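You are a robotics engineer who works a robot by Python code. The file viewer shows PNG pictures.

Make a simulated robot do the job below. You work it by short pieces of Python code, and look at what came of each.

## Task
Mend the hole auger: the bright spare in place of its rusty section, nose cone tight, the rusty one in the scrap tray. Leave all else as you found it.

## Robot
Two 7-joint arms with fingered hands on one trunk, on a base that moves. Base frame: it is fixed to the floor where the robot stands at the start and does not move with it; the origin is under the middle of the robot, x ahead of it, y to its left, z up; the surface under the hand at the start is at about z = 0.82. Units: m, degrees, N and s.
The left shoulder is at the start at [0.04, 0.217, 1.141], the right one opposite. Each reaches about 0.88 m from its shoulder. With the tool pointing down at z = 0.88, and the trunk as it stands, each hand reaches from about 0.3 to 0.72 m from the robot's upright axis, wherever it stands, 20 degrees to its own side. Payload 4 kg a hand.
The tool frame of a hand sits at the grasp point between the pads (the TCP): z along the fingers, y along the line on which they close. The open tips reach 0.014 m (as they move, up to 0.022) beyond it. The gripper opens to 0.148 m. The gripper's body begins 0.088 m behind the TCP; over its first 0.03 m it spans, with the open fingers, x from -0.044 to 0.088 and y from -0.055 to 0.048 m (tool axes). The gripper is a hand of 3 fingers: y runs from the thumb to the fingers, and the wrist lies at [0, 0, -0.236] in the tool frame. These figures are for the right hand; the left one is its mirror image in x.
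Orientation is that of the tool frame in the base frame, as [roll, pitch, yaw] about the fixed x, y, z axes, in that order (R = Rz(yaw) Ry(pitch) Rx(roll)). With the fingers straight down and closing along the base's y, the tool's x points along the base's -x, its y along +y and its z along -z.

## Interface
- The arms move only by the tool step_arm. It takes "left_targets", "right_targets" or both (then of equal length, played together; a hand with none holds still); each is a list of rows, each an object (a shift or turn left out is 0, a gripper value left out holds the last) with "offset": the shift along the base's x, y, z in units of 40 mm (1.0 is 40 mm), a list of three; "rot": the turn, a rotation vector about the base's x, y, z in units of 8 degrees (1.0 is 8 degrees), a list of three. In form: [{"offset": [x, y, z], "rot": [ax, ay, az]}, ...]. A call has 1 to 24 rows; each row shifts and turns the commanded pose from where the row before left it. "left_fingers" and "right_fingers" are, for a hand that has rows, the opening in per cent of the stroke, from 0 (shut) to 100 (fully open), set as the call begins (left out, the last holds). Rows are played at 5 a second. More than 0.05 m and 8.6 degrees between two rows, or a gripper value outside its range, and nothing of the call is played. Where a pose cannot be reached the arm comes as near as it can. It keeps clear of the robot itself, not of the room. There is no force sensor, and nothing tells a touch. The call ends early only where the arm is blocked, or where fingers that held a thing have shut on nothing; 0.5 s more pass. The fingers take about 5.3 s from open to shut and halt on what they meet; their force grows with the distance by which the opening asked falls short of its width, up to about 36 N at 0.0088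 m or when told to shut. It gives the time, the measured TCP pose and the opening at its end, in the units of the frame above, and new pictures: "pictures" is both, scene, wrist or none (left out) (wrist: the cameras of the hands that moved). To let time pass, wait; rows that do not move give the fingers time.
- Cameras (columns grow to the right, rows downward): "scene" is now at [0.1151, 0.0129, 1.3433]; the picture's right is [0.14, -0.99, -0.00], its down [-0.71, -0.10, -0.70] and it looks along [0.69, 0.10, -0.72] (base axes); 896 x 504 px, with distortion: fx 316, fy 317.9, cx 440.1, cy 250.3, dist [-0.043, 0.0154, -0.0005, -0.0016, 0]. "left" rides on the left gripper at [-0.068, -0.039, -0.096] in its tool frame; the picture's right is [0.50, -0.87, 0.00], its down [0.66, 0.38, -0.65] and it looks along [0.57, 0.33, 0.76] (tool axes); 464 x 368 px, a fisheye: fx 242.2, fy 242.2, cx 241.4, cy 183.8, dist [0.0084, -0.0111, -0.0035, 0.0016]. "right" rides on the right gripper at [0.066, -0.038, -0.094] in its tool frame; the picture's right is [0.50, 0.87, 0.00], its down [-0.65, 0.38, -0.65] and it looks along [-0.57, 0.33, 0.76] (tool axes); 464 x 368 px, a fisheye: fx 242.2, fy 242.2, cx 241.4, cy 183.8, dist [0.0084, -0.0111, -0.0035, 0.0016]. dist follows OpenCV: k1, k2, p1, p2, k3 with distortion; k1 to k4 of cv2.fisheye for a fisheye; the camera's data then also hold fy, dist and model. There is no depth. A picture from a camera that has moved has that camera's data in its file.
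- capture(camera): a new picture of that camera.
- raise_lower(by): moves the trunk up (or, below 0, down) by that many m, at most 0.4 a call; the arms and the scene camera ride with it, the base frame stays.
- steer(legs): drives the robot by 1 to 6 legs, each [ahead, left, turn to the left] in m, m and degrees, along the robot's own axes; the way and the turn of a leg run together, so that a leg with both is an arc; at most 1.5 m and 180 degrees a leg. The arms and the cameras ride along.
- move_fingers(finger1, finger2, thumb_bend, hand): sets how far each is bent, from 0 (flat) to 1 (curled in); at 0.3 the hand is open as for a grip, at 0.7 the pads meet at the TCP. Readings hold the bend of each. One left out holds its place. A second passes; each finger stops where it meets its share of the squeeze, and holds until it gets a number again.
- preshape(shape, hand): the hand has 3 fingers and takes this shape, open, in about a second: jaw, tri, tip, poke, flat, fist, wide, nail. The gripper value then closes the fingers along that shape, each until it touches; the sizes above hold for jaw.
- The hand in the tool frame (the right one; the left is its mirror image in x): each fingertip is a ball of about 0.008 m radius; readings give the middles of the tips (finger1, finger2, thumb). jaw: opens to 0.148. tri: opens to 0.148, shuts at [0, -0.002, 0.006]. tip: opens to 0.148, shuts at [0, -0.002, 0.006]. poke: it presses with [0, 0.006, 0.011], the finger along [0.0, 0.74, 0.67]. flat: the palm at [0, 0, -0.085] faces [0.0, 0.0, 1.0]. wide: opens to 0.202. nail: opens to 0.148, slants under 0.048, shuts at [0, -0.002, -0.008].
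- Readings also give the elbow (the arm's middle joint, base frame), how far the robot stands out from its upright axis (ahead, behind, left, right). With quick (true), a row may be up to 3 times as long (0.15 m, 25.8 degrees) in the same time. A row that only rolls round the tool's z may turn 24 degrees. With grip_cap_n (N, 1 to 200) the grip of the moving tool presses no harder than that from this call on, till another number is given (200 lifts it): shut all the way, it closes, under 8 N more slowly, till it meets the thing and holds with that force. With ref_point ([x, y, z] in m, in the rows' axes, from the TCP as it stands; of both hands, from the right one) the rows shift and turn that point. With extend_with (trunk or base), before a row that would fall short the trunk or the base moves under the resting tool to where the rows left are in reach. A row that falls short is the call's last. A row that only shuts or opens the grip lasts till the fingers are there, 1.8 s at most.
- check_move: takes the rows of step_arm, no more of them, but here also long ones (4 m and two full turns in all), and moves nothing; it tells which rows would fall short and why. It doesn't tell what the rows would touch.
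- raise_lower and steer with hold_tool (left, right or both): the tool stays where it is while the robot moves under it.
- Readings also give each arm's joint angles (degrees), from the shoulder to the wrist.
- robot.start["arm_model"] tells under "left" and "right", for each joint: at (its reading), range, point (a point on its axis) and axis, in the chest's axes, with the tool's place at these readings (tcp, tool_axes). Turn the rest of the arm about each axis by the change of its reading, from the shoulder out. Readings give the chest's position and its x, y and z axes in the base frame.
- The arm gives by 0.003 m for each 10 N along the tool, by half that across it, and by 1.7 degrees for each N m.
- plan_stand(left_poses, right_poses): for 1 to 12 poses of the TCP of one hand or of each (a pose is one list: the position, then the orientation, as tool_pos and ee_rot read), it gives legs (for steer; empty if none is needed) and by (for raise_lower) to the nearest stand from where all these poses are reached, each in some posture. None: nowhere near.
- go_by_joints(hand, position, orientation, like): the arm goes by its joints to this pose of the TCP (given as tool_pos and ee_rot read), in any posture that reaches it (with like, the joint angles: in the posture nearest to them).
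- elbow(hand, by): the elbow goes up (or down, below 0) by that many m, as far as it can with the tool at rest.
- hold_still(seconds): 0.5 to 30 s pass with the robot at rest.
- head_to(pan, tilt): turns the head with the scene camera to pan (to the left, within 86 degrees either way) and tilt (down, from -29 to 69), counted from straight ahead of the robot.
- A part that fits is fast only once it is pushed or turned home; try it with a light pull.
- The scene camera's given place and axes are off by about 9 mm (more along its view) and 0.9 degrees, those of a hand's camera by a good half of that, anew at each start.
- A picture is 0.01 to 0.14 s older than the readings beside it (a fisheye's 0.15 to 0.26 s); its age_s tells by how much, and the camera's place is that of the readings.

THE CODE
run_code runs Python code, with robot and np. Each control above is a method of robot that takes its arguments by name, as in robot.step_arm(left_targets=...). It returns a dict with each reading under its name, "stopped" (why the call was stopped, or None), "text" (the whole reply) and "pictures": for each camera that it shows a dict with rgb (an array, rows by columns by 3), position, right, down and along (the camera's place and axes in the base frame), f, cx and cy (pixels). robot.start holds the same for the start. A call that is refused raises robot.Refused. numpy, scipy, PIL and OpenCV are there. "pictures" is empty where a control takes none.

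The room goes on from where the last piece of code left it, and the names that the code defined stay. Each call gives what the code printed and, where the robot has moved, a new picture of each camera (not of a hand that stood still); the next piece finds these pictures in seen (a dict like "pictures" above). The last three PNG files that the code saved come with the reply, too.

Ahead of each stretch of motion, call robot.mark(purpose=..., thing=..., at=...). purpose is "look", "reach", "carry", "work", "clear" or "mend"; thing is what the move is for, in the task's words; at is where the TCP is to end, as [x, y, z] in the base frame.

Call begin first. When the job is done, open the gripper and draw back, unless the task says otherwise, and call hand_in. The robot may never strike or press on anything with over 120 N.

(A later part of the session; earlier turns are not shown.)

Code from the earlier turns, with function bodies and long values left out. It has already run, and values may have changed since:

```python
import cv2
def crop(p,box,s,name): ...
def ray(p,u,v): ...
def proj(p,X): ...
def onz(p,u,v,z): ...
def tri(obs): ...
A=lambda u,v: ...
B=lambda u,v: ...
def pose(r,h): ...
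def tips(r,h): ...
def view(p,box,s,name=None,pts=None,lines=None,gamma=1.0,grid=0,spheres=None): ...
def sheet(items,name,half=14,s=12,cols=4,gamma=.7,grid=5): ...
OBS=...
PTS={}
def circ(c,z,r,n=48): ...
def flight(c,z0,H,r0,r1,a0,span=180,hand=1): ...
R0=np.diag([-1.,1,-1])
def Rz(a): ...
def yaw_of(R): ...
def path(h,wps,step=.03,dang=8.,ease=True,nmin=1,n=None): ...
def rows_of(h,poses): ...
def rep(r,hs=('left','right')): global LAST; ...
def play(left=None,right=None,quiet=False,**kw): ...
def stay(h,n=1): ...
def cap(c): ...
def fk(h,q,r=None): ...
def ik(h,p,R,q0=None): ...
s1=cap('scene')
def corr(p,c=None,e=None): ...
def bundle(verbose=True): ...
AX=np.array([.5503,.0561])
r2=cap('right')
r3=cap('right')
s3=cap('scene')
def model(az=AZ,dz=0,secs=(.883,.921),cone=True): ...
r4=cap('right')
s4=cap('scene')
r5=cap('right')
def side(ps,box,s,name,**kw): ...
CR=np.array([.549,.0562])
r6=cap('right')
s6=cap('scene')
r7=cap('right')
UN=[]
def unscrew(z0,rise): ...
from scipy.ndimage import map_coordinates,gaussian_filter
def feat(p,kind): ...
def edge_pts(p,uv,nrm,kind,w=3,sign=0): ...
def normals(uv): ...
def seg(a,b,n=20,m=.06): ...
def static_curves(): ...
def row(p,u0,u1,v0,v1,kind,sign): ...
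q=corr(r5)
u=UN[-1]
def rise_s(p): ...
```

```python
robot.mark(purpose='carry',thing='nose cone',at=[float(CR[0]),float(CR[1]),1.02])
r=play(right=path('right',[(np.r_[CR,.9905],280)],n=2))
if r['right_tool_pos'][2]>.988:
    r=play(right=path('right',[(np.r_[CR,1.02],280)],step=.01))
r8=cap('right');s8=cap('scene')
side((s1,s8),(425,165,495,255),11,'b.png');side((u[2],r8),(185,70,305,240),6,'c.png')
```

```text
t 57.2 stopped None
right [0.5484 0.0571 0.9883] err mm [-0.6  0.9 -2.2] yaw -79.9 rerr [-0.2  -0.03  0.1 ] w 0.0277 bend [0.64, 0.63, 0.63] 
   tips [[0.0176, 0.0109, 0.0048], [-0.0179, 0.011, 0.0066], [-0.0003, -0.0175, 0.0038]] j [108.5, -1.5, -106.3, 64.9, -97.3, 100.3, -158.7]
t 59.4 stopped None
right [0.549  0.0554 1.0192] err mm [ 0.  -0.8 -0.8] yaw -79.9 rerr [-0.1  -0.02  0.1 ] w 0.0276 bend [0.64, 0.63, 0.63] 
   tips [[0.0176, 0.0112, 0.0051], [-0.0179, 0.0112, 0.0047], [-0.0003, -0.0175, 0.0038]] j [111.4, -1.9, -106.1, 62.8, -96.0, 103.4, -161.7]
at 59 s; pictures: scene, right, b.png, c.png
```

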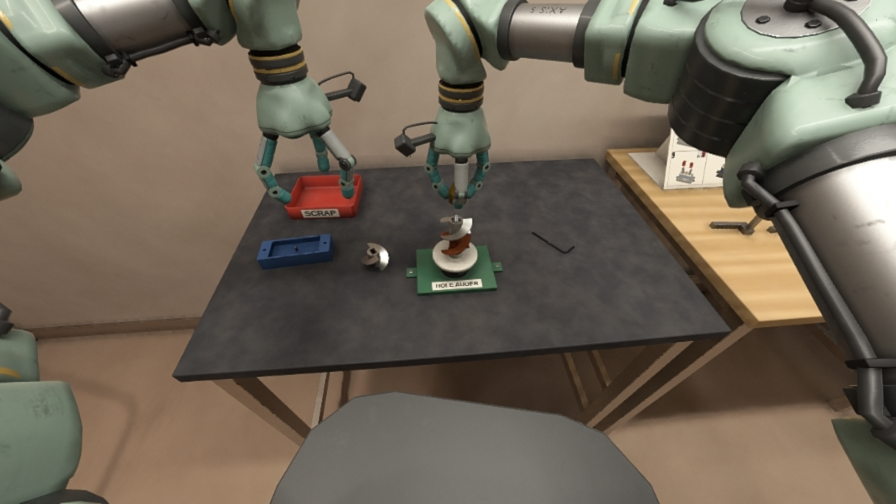

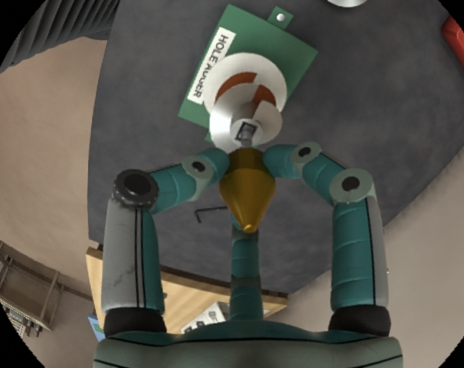

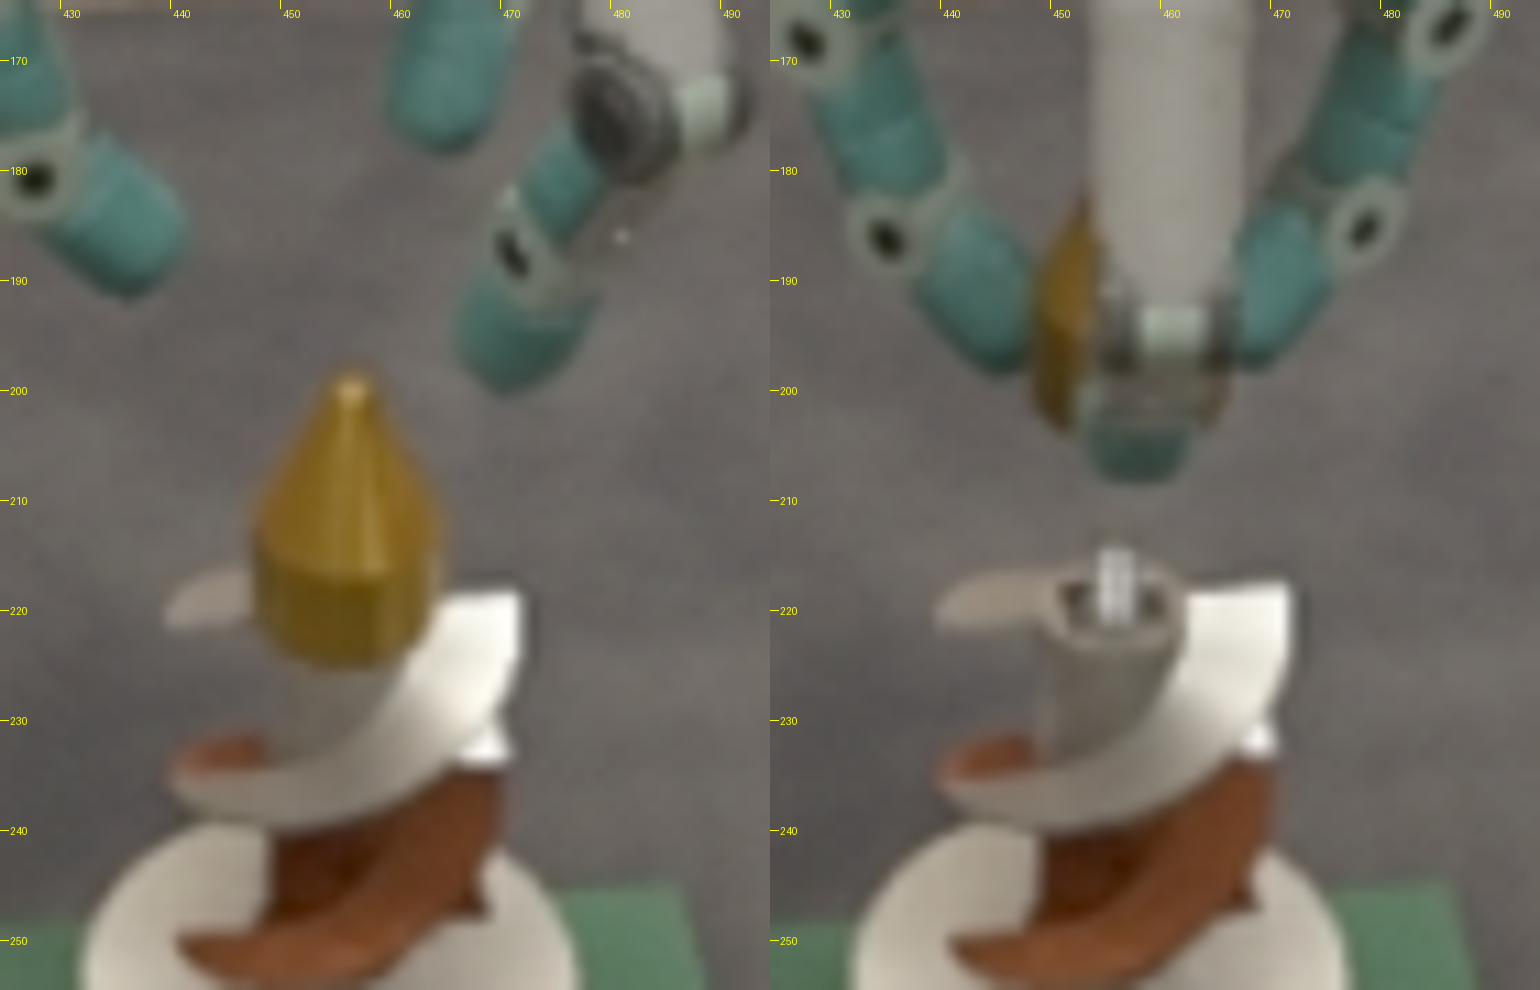

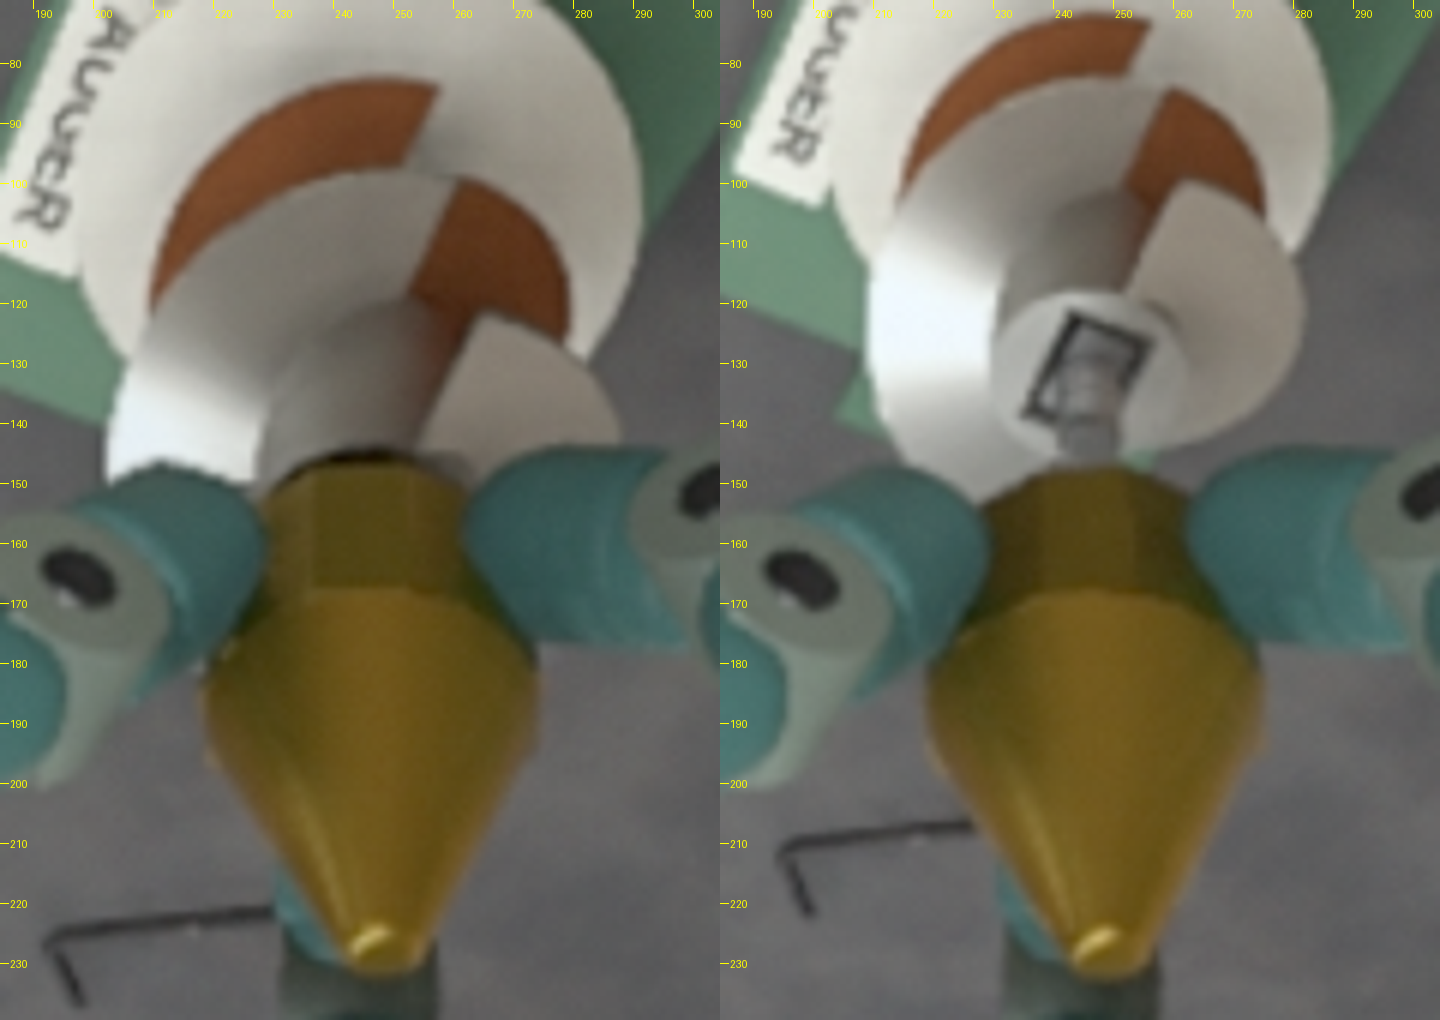

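```python
def rays(p,uv):
    K=np.array([[p['f'],0,p['cx']],[0,p.get('fy',p['f']),p['cy']],[0,0,1.]]);pt=np.array(uv,float).reshape(-1,1,2)
    n=(cv2.fisheye.undistortPoints if p['model']=='fisheye' else cv2.undistortPoints)(pt,K,np.array(p['dist'],float))[:,0]
    d=n[:,:1]*np.array(p['right'])+n[:,1:]*np.array(p['down'])+np.array(p['along']);return d/np.linalg.norm(d,axis=1)[:,None]
CN=['cNL','cNR','cFR','cFL']
def plate_corners(p):
    q=corr(p);c=[PTS[k] for k in CN];mid=np.mean(c,0);N=[];G=gaussian_filter(feat(p,'green'),.7);a=p['rgb'].astype(float);GB=gaussian_filter((a[...,1]-a[...,2])/(a.sum(2)+30),.7)
    for i in range(4):
        X=seg(c[i],c[(i+1)%4],60,.03);uv=proj(q,X);n=normals(uv)
        if ((proj(q,X+(mid-X)*.05)-uv)*n).sum()<0:n=-n
        e,st=edge_pts(p,uv,n,'green',3.5,1)
        S_=lambda F,w:map_coordinates(F,[w[:,1],w[:,0]],order=1,mode='nearest')
        ok=(st>.01)&(S_(G,e+3*n)>.07)&(S_(GB,e+3*n)>.04)&(S_(G,e-3*n)<.02)&(S_(a.sum(2),e-3*n)<330)&(e[:,1]>3)
        if ok.sum()<12:N.append(None);continue
        D=rays(q,e[ok])
        for _ in range(3):
            v=np.linalg.svd(D)[2][-1];rs=np.abs(D@v);D=D[rs<=max(2.5*np.median(rs),.0008)]
        N.append((v,np.where(ok)[0]))
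    out={}
    for i in range(4):
        a_,b_=N[i-1],N[i]
        if a_ and b_ and a_[1].max()>50 and b_[1].min()<9:
            d=np.cross(a_[0],b_[0]);d*=-np.sign(d[2]);out[CN[i]]=proj(q,q['position']+d)[0]
    return out
its=[]
for p in(r2,r3,r4,r5,r6,r8):
    for k,uv in plate_corners(p).items():
        OBS[k].append((p,*uv));its.append((p,*uv))
sheet(its,'a.png',half=8,s=14,cols=6)
sheet([(p,*proj(corr(p),PTS[k])[0]) for p,k in[(r2,'spare'),(r3,'spare'),(r6,'spare'),(r2,'sf1'),(r3,'sf1'),(r6,'sf1'),(r2,'sb'),(r3,'sb'),(r6,'sb'),(r2,'key'),(r6,'key')]],'b.png',half=10,s=14)
bundle()
```

```text
cost 38.21868084465447 {'scene': array([-0.0046,  0.0065,  0.0039, -0.007 , -0.0082, -0.0012]), 'right': array([-0.0005, -0.0022, -0.0126, -0.0004, -0.0044,  0.0088]), 'left': array([-0.0046,  0.002 ,  0.001 ,  0.0055,  0.005 , -0.0015])} 0.0010109574763232175 [0.0015 0.0017 0.0014 0.003  0.0028 0.0023 0.0006 0.0011 0.0013 0.0022
 0.002  0.002  0.0009 0.0012 0.0013 0.0031 0.0034 0.0025 0.0014]
tip [0.5503 0.0559 1.0053] [0.0004 0.0004 0.0016]
scrL [0.5293 0.1451 0.825 ] [0.0007 0.0007 0.0019]
scrR [ 0.5703 -0.0341  0.8251] [0.0008 0.0006 0.0019]
cNL [0.4741 0.1201 0.8295] [0.0004 0.0005 0.0017]
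cNR [ 0.5095 -0.0356  0.8295] [0.0004 0.0004 0.0017]
cFR [ 0.6263 -0.0081  0.8295] [0.0005 0.0005 0.0017]
spare [0.5487 0.2293 0.8537] [0.0007 0.0007 0.002 ]
b1 [0.5654 0.3463 0.8464] [0.001  0.0012 0.0022]
b2 [0.5257 0.4703 0.8465] [0.0013 0.0019 0.0022]
tNL [0.2546 0.5031 0.811 ] [0.0012 0.0021 0.0026]
key [ 0.6931 -0.116   0.8215] [0.0035 0.0008 0.0038]
b3 [0.5957 0.3455 0.8464] [0.0011 0.0012 0.0022]
b4 [0.5505 0.4892 0.8464] [0.0014 0.0021 0.0022]
cFL [0.5909 0.1472 0.8295] [0.0005 0.0005 0.0017]
sf1 [0.5702 0.2492 0.8548] [0.0008 0.0008 0.002 ]
sf2 [0.5269 0.209  0.8547] [0.0006 0.0007 0.0021]
sb [0.527  0.2094 0.8194] [0.0007 0.0007 0.0022]
f1 [0.557  0.0272 0.9606] [0.0011 0.0006 0.0023]
f2 [0.5422 0.0834 0.9267] [0.0009 0.0005 0.0023]
f3 [0.5434 0.084  0.8852] [0.0009 0.0005 0.0025]
[('K', 'right', array([-1.2,  0.3]))]
at 59 s; pictures: a.png, b.png
```

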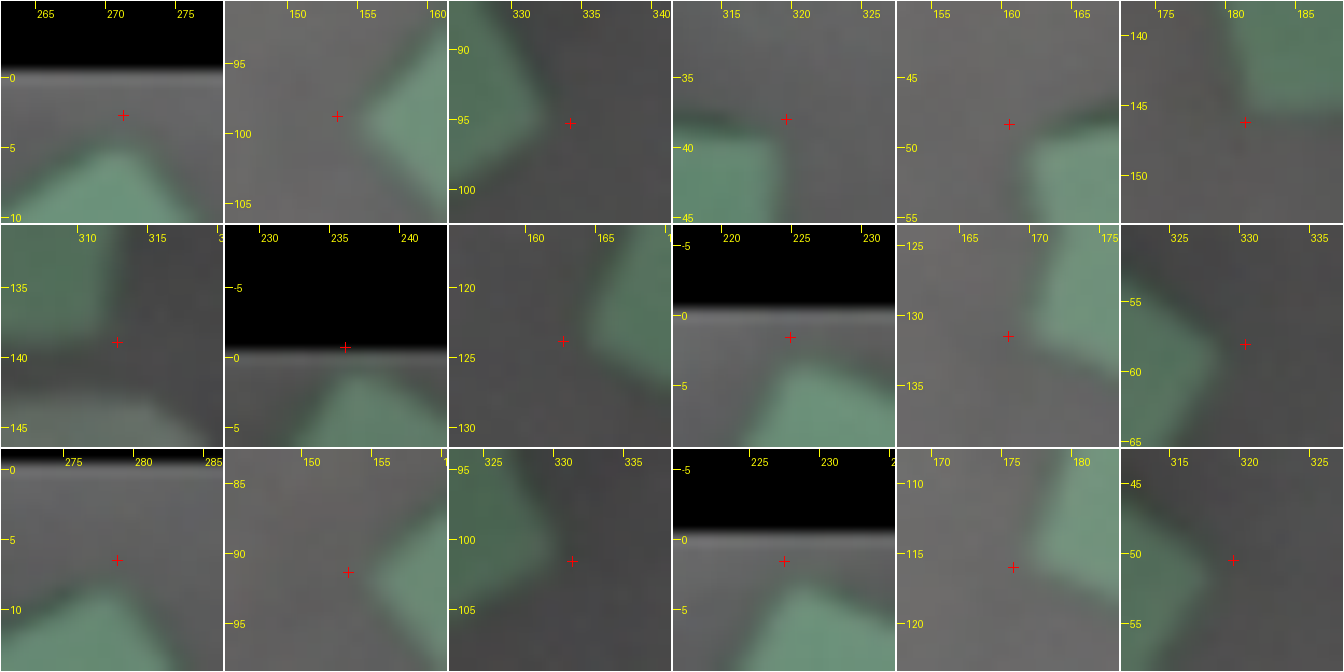

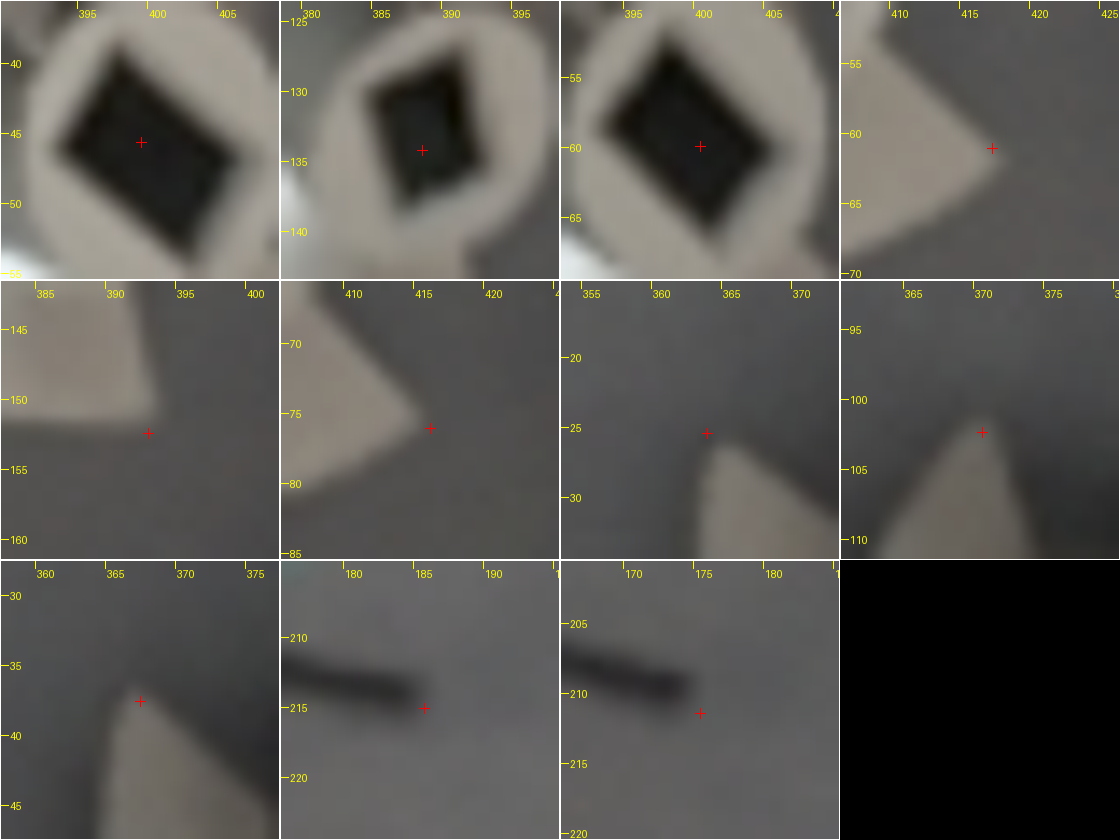

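```python
def feat(p,kind):
    a=p['rgb'].astype(float);R,G,Bb=a[...,0],a[...,1],a[...,2];s=R+G+Bb+30
    if kind=='Y': return (.299*R+.587*G+.114*Bb)/255
    return {'brass':(R-Bb)/s,'lum':np.log(s),'green':(G-R)/s,'rust':(R-G)/s}[kind]
def plate_corners(p):
    q=corr(p);c=[PTS[k] for k in CN];mid=np.mean(c,0);N=[];G=gaussian_filter(feat(p,'green'),.7);a=p['rgb'].astype(float);GB=gaussian_filter((a[...,1]-a[...,2])/(a.sum(2)+30),.7)
    for i in range(4):
        X=seg(c[i],c[(i+1)%4],60,.03);uv=proj(q,X);n=normals(uv)
        if ((proj(q,X+(mid-X)*.05)-uv)*n).sum()<0:n=-n
        e,st=edge_pts(p,uv,n,'Y',3.5,1)
        S_=lambda F,w:map_coordinates(F,[w[:,1],w[:,0]],order=1,mode='nearest')
        ok=(st>.012)&(S_(G,e+3*n)>.07)&(S_(GB,e+3*n)>.04)&(S_(G,e-4*n)<.025)&(S_(a.sum(2),e-3*n)<330)&(e[:,1]>3)
        if ok.sum()<12:N.append(None);continue
        D=rays(q,e[ok])
        for _ in range(3):
            v=np.linalg.svd(D)[2][-1];rs=np.abs(D@v);D=D[rs<=max(2.5*np.median(rs),.0008)]
        N.append((v,np.where(ok)[0]))
    out={}
    for i in range(4):
        a_,b_=N[i-1],N[i]
        if a_ and b_ and a_[1].max()>50 and b_[1].min()<9:
            d=np.cross(a_[0],b_[0]);d*=-np.sign(d[2]);out[CN[i]]=proj(q,q['position']+d)[0]
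    return out
for k in CN: OBS[k]=[o for o in OBS[k] if not any(o[0] is p for p in(r2,r3,r4,r5,r6,r8))]
its=[]
for p in(r2,r3,r4,r5,r6,r8):
    for k,uv in plate_corners(p).items():
        OBS[k].append((p,*uv));its.append((p,*uv))
for n,p,a,b in[('spare',r2,399.4,46.7),('spare',r3,388.9,132.9),('spare',r6,399.6,59.3),('sf1',r2,418.6,62),('sf1',r3,393.8,151.6),('sf1',r6,415.9,75.6),('sb',r2,364.5,25.4),('sb',r3,371.2,100.8),('sb',r6,366.5,36.2),('key',r2,185.6,214),('key',r6,174.8,209.6)]: OBS[n].append((p,a,b))
sheet(its,'a.png',half=8,s=14,cols=6)
bundle()
q=corr(r8)
print([onz(q,a,b,.96) for a,b in[(243,121),(257.5,126.3),(234.2,138.8),(261.3,98.8)]])
def rect(c,z,a,b,az):
    return np.array([np.r_[c,z]+Rz(az)@np.array([x*a/2,y*b/2,0]) for x,y in[(1,1),(-1,1),(-1,-1),(1,-1),(1,1)]])
view(q,(200,65,295,160),10,'b.png',gamma=.7,grid=10,lines=model(106,cone=False)+[rect(AX,.959,.017,.011,106),circ(AX,.959,.0125),circ(AX,.972,.004)])
```

```text
cost 40.3144655977238 {'scene': array([-0.0041,  0.0052,  0.0037, -0.0102, -0.0091, -0.0003]), 'right': array([-0.0003, -0.0021, -0.0138,  0.0012, -0.0052,  0.0083]), 'left': array([-0.0046,  0.0016,  0.0012,  0.0037,  0.0055, -0.0024])} 0.0010352851744035744 [0.0014 0.0017 0.0014 0.0029 0.0027 0.0022 0.0005 0.0011 0.0012 0.0021
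 0.0019 0.0019 0.0009 0.0012 0.0013 0.0031 0.0033 0.0025 0.0014]
tip [0.5503 0.0559 1.0048] [0.0004 0.0004 0.0016]
scrL [0.529  0.1454 0.8239] [0.0007 0.0007 0.0019]
scrR [ 0.5702 -0.0344  0.824 ] [0.0007 0.0006 0.0019]
cNL [0.4744 0.1201 0.828 ] [0.0004 0.0004 0.0017]
cNR [ 0.51   -0.0354  0.8279] [0.0004 0.0004 0.0017]
cFR [ 0.6261 -0.0084  0.8281] [0.0005 0.0004 0.0017]
spare [0.5486 0.2296 0.8527] [0.0006 0.0007 0.0019]
b1 [0.565  0.3468 0.846 ] [0.0009 0.0012 0.0022]
b2 [0.5253 0.4709 0.8461] [0.0013 0.0019 0.0022]
tNL [0.2538 0.5038 0.8112] [0.0012 0.0021 0.0025]
key [ 0.6935 -0.1163  0.8183] [0.0012 0.0008 0.0022]
b3 [0.5954 0.346  0.846 ] [0.0011 0.0012 0.0022]
b4 [0.55   0.4898 0.846 ] [0.0014 0.002  0.0022]
cFL [0.5905 0.1469 0.828 ] [0.0005 0.0005 0.0017]
sf1 [0.5699 0.2496 0.8549] [0.0007 0.0008 0.0019]
sf2 [0.5266 0.2093 0.8549] [0.0006 0.0007 0.0019]
sb [0.5263 0.2099 0.8186] [0.0006 0.0007 0.002 ]
f1 [0.5571 0.0271 0.9599] [0.0011 0.0006 0.0022]
f2 [0.5421 0.0835 0.9259] [0.0009 0.0005 0.0023]
f3 [0.5433 0.0841 0.8843] [0.0009 0.0005 0.0024]
[('K', 'right', array([ 1. , -0.8]))]
[array([0.5423, 0.0626, 0.96  ]), array([0.5534, 0.0661, 0.96  ]), array([0.5469, 0.0466, 0.96  ]), array([0.5409, 0.0842, 0.96  ])]
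at 59 s; pictures: a.png, b.png
```

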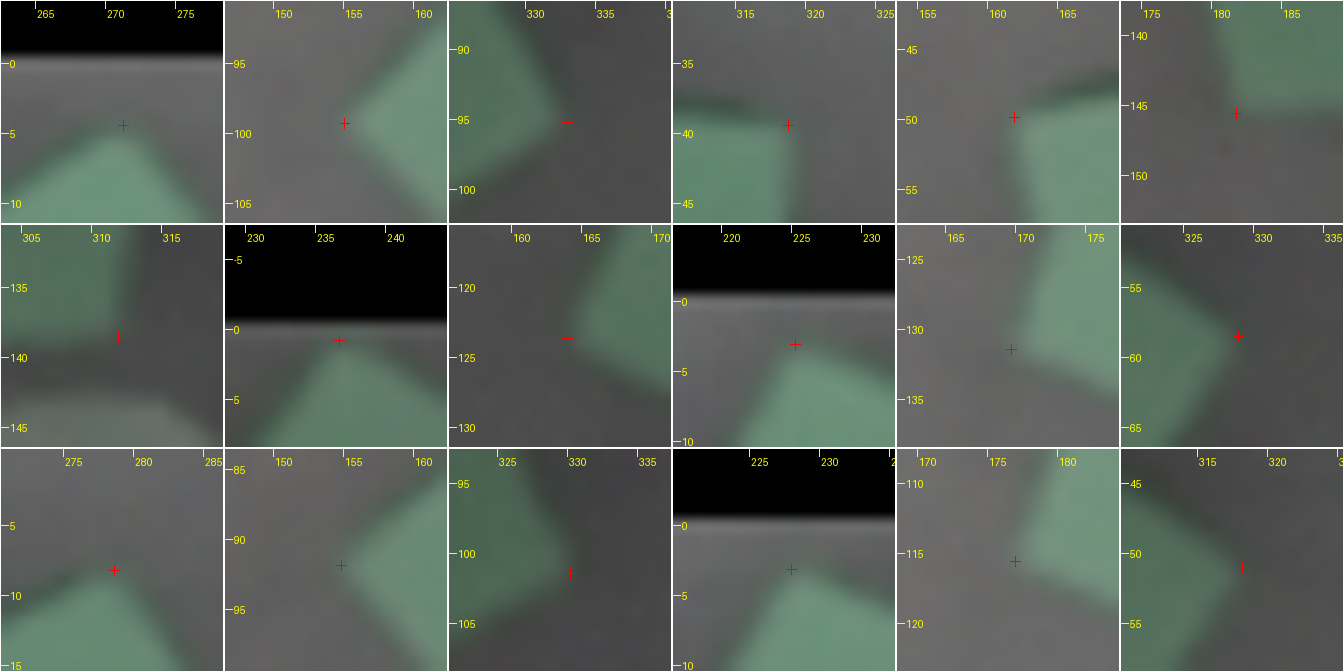

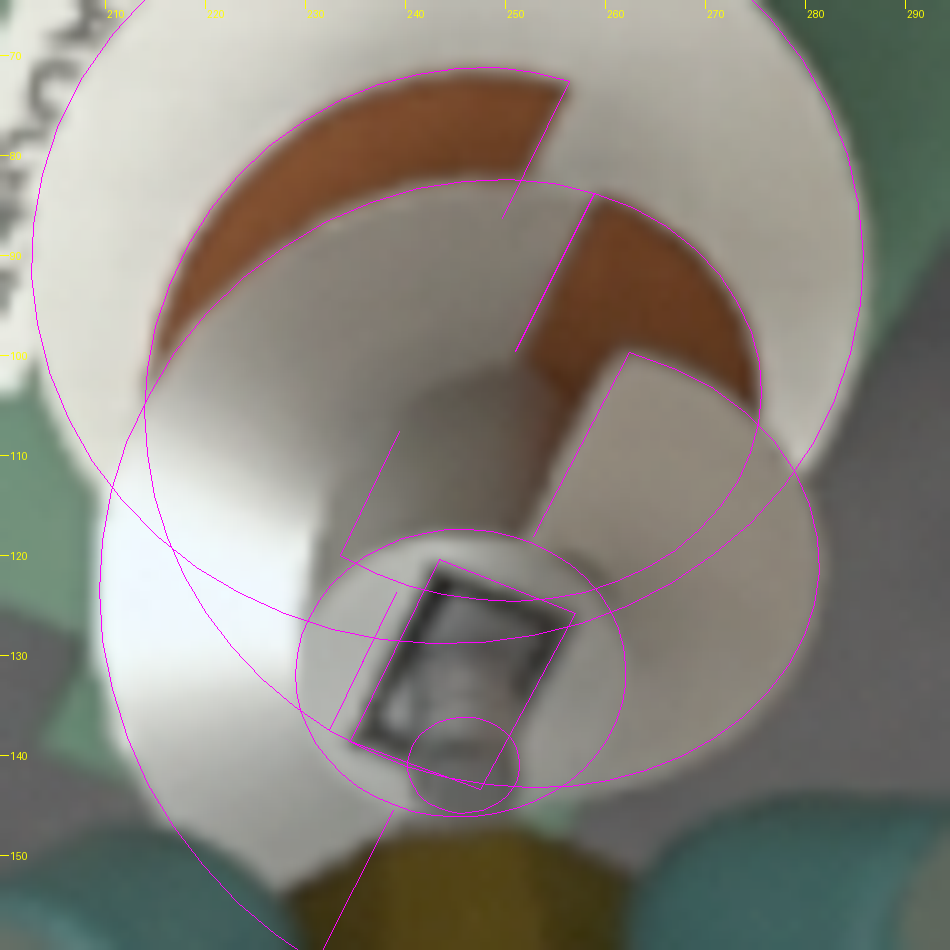

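```python
CP=np.array([.515,-.115])
robot.mark(purpose='carry',thing='nose cone',at=[.515,-.115,.8315])
ps=path('right',[(np.array([.532,-.045,1.012]),240),(np.r_[CP,.905],195),(np.r_[CP,.842],180)],step=.028,dang=8)
ps+=[(np.r_[CP,z],Rz(180)@R0,180) for z in(.837,.8345,.8328)]
print(len(ps))
r=play(right=ps)
r9=cap('right');s9=cap('scene')
side((r8,r9),(185,100,305,240),6,'c.png')
view(corr(s9),(490,215,590,310),10,'b.png',gamma=.6,grid=10)
```

```text
17
t 62.9 stopped None
right [ 0.5137 -0.1173  0.8349] err mm [-1.3 -2.3  2.1] yaw 179.9 rerr [-0.2  0.2 -0.1] w 0.0276 bend [0.64, 0.63, 0.63] 
   tips [[0.0176, 0.0112, 0.0051], [-0.0179, 0.0112, 0.0047], [-0.0003, -0.0175, 0.0038]] j [91.5, 26.6, -105.1, 94.6, -116.4, 90.1, -48.7]
at 63 s; pictures: scene, right, c.png, b.png
```

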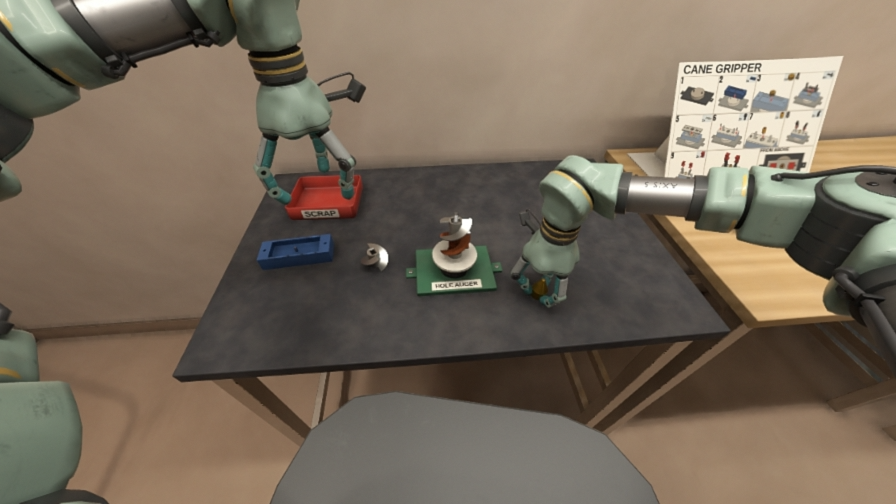

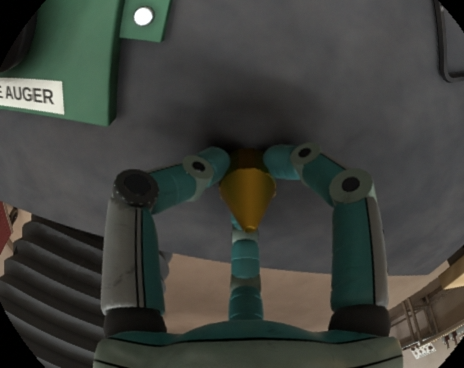

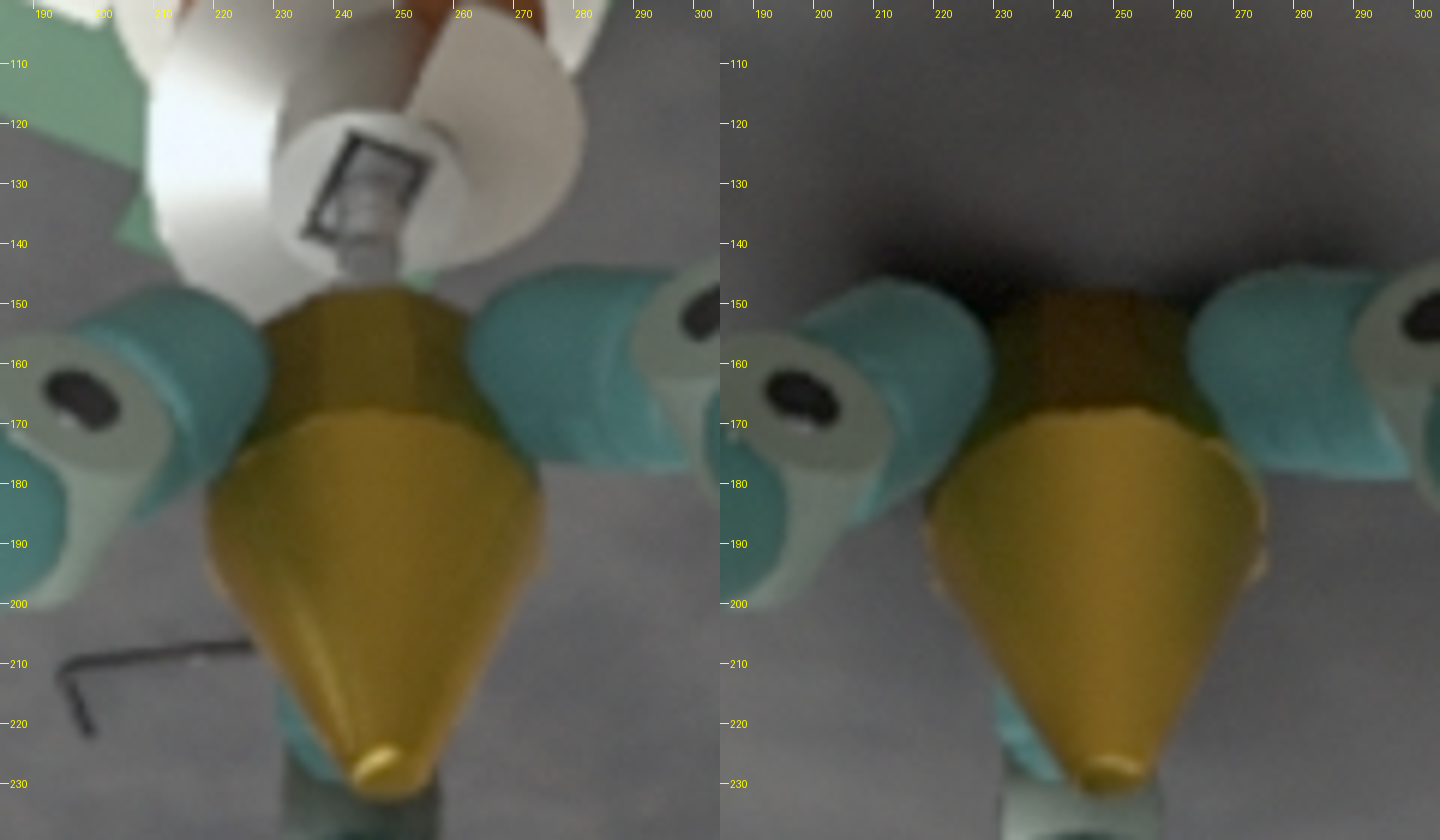

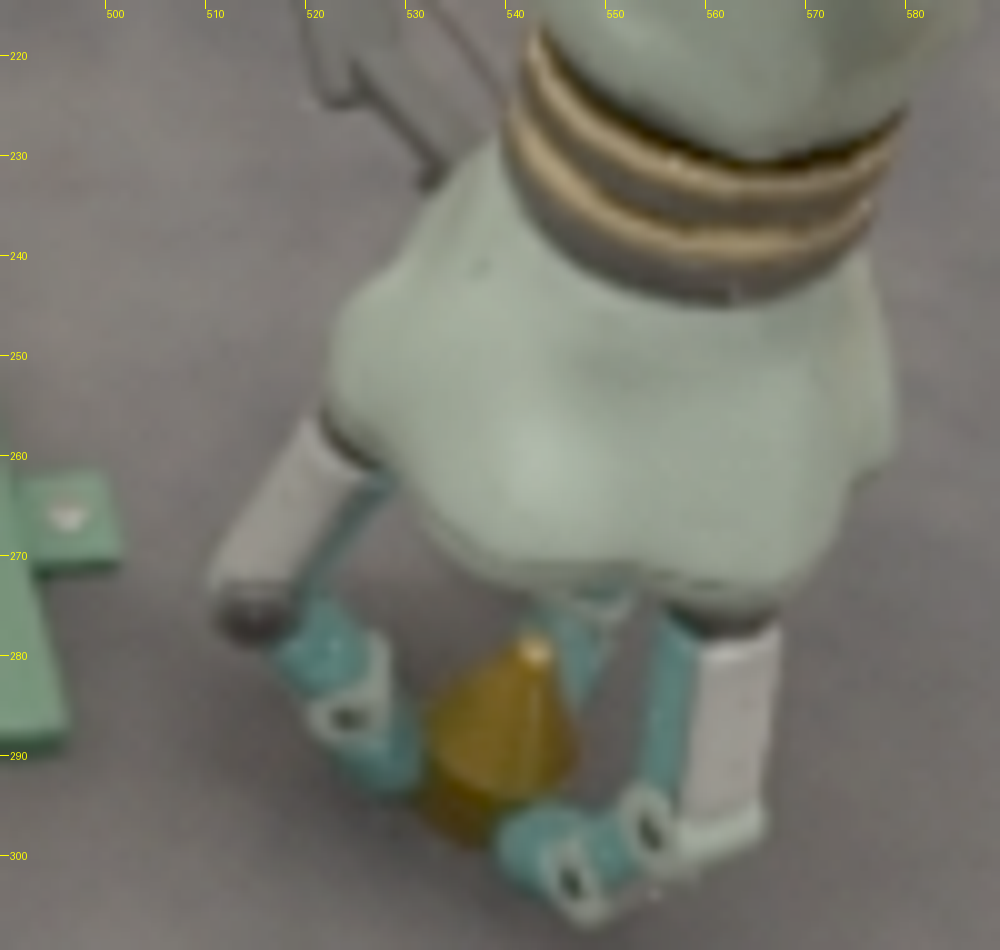

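```python
r9=cap('right');q=corr(r9)
c=[PTS[k] for k in CN]
L=[seg(c[i],c[(i+1)%4],20,0)-[0,0,dz] for i in(0,1) for dz in(0,.008,.012)]
view(q,(70,60,150,140),12,'a.png',gamma=.6,grid=10,lines=L)
view(q,(70,60,150,140),12,'b.png',gamma=.6,grid=10)
x=robot.capture(camera='scene');print({k:v for k,v in x.items() if k!='pictures'})
```

```text
{'stopped': None, 'text': 'taken', 'taken': ''}
at 63 s; pictures: a.png, b.png
```

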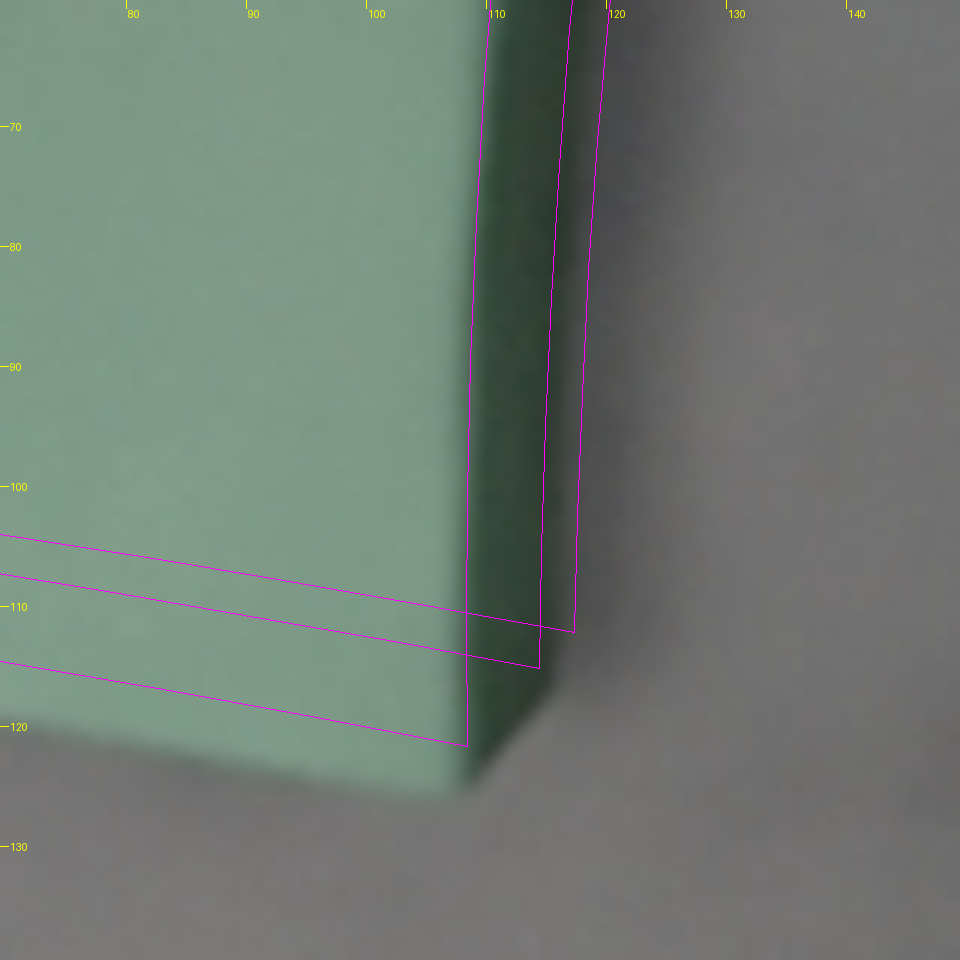

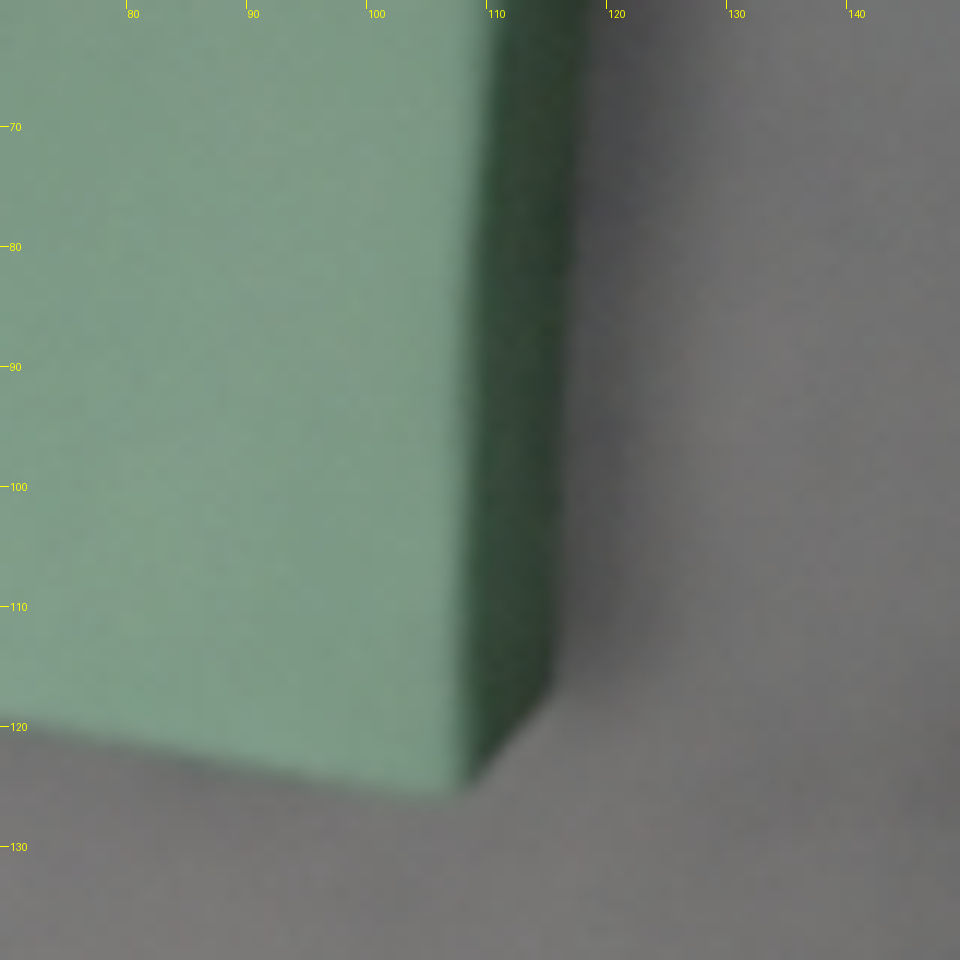

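```python
robot.mark(purpose='clear',thing='nose cone',at=[.515,-.115,.89])
r=robot.move_fingers(finger1=.595,finger2=.595,thumb_bend=.52,hand='right');rep(r,['right'])
r10=cap('right')
AZ=106.;PSI=AZ-119+90;OFF=.014
def tcp_for(c,psi,off=OFF): return np.array(c[:2])+off*np.array([-np.sin(np.radians(psi)),np.cos(np.radians(psi))])
AXC=np.array([.5500,.0562])
G=tcp_for(AXC,PSI);print(G,PSI)
robot.mark(purpose='reach',thing='upper bright section',at=[float(G[0]),float(G[1]),.96])
ps=path('right',[(np.r_[CP,.875],180),(np.r_[CP+[.003,.02],.99],135),(np.r_[G,1.0],PSI)],step=.028,dang=8);print(len(ps))
r=play(right=ps)
r11=cap('right');s11=cap('scene');st11=r
side((r9,r10),(185,100,305,240),6,'c.png')
view(corr(r11),(170,65,320,225),7,'a.png',gamma=.7,grid=10,lines=model(106,cone=False)+[rect(AX,.959,.017,.011,106),circ(AX,.959,.0125),circ(AX,.972,.004)],spheres=[(c,.008) for c in tips(r,'right')])
view(corr(s11),(410,170,570,310),7,'b.png',gamma=.7,grid=10)
```

```text
t 64.3 stopped None
right [ 0.5114 -0.1168  0.8363] err mm [-3.6 -1.8  3.5] yaw 179.9 rerr [-0.4  0.6 -0.1] w 0.0327 bend [0.64, 0.61, 0.52] 
   tips [[0.0179, 0.0061, 0.0059], [-0.0213, 0.0113, 0.0072], [0.0005, -0.0374, 0.0043]] j [91.8, 26.4, -105.3, 94.1, -116.0, 90.6, -49.3]
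[0.5364 0.0593] 77.0
16
t 68.4 stopped None
right [0.5349 0.0582 0.9979] err mm [-1.5 -1.1 -2.1] yaw 77.0 rerr [-0.02 -0.1   0.  ] w 0.046 bend [0.59, 0.59, 0.52] 
   tips [[0.0236, 0.0148, 0.0059], [-0.0252, 0.0148, 0.0065], [-0.0001, -0.0405, 0.0061]] j [101.4, 0.5, -90.5, 68.4, -117.6, 114.8, 43.3]
at 68 s; pictures: scene, right, c.png, a.png, b.png
```

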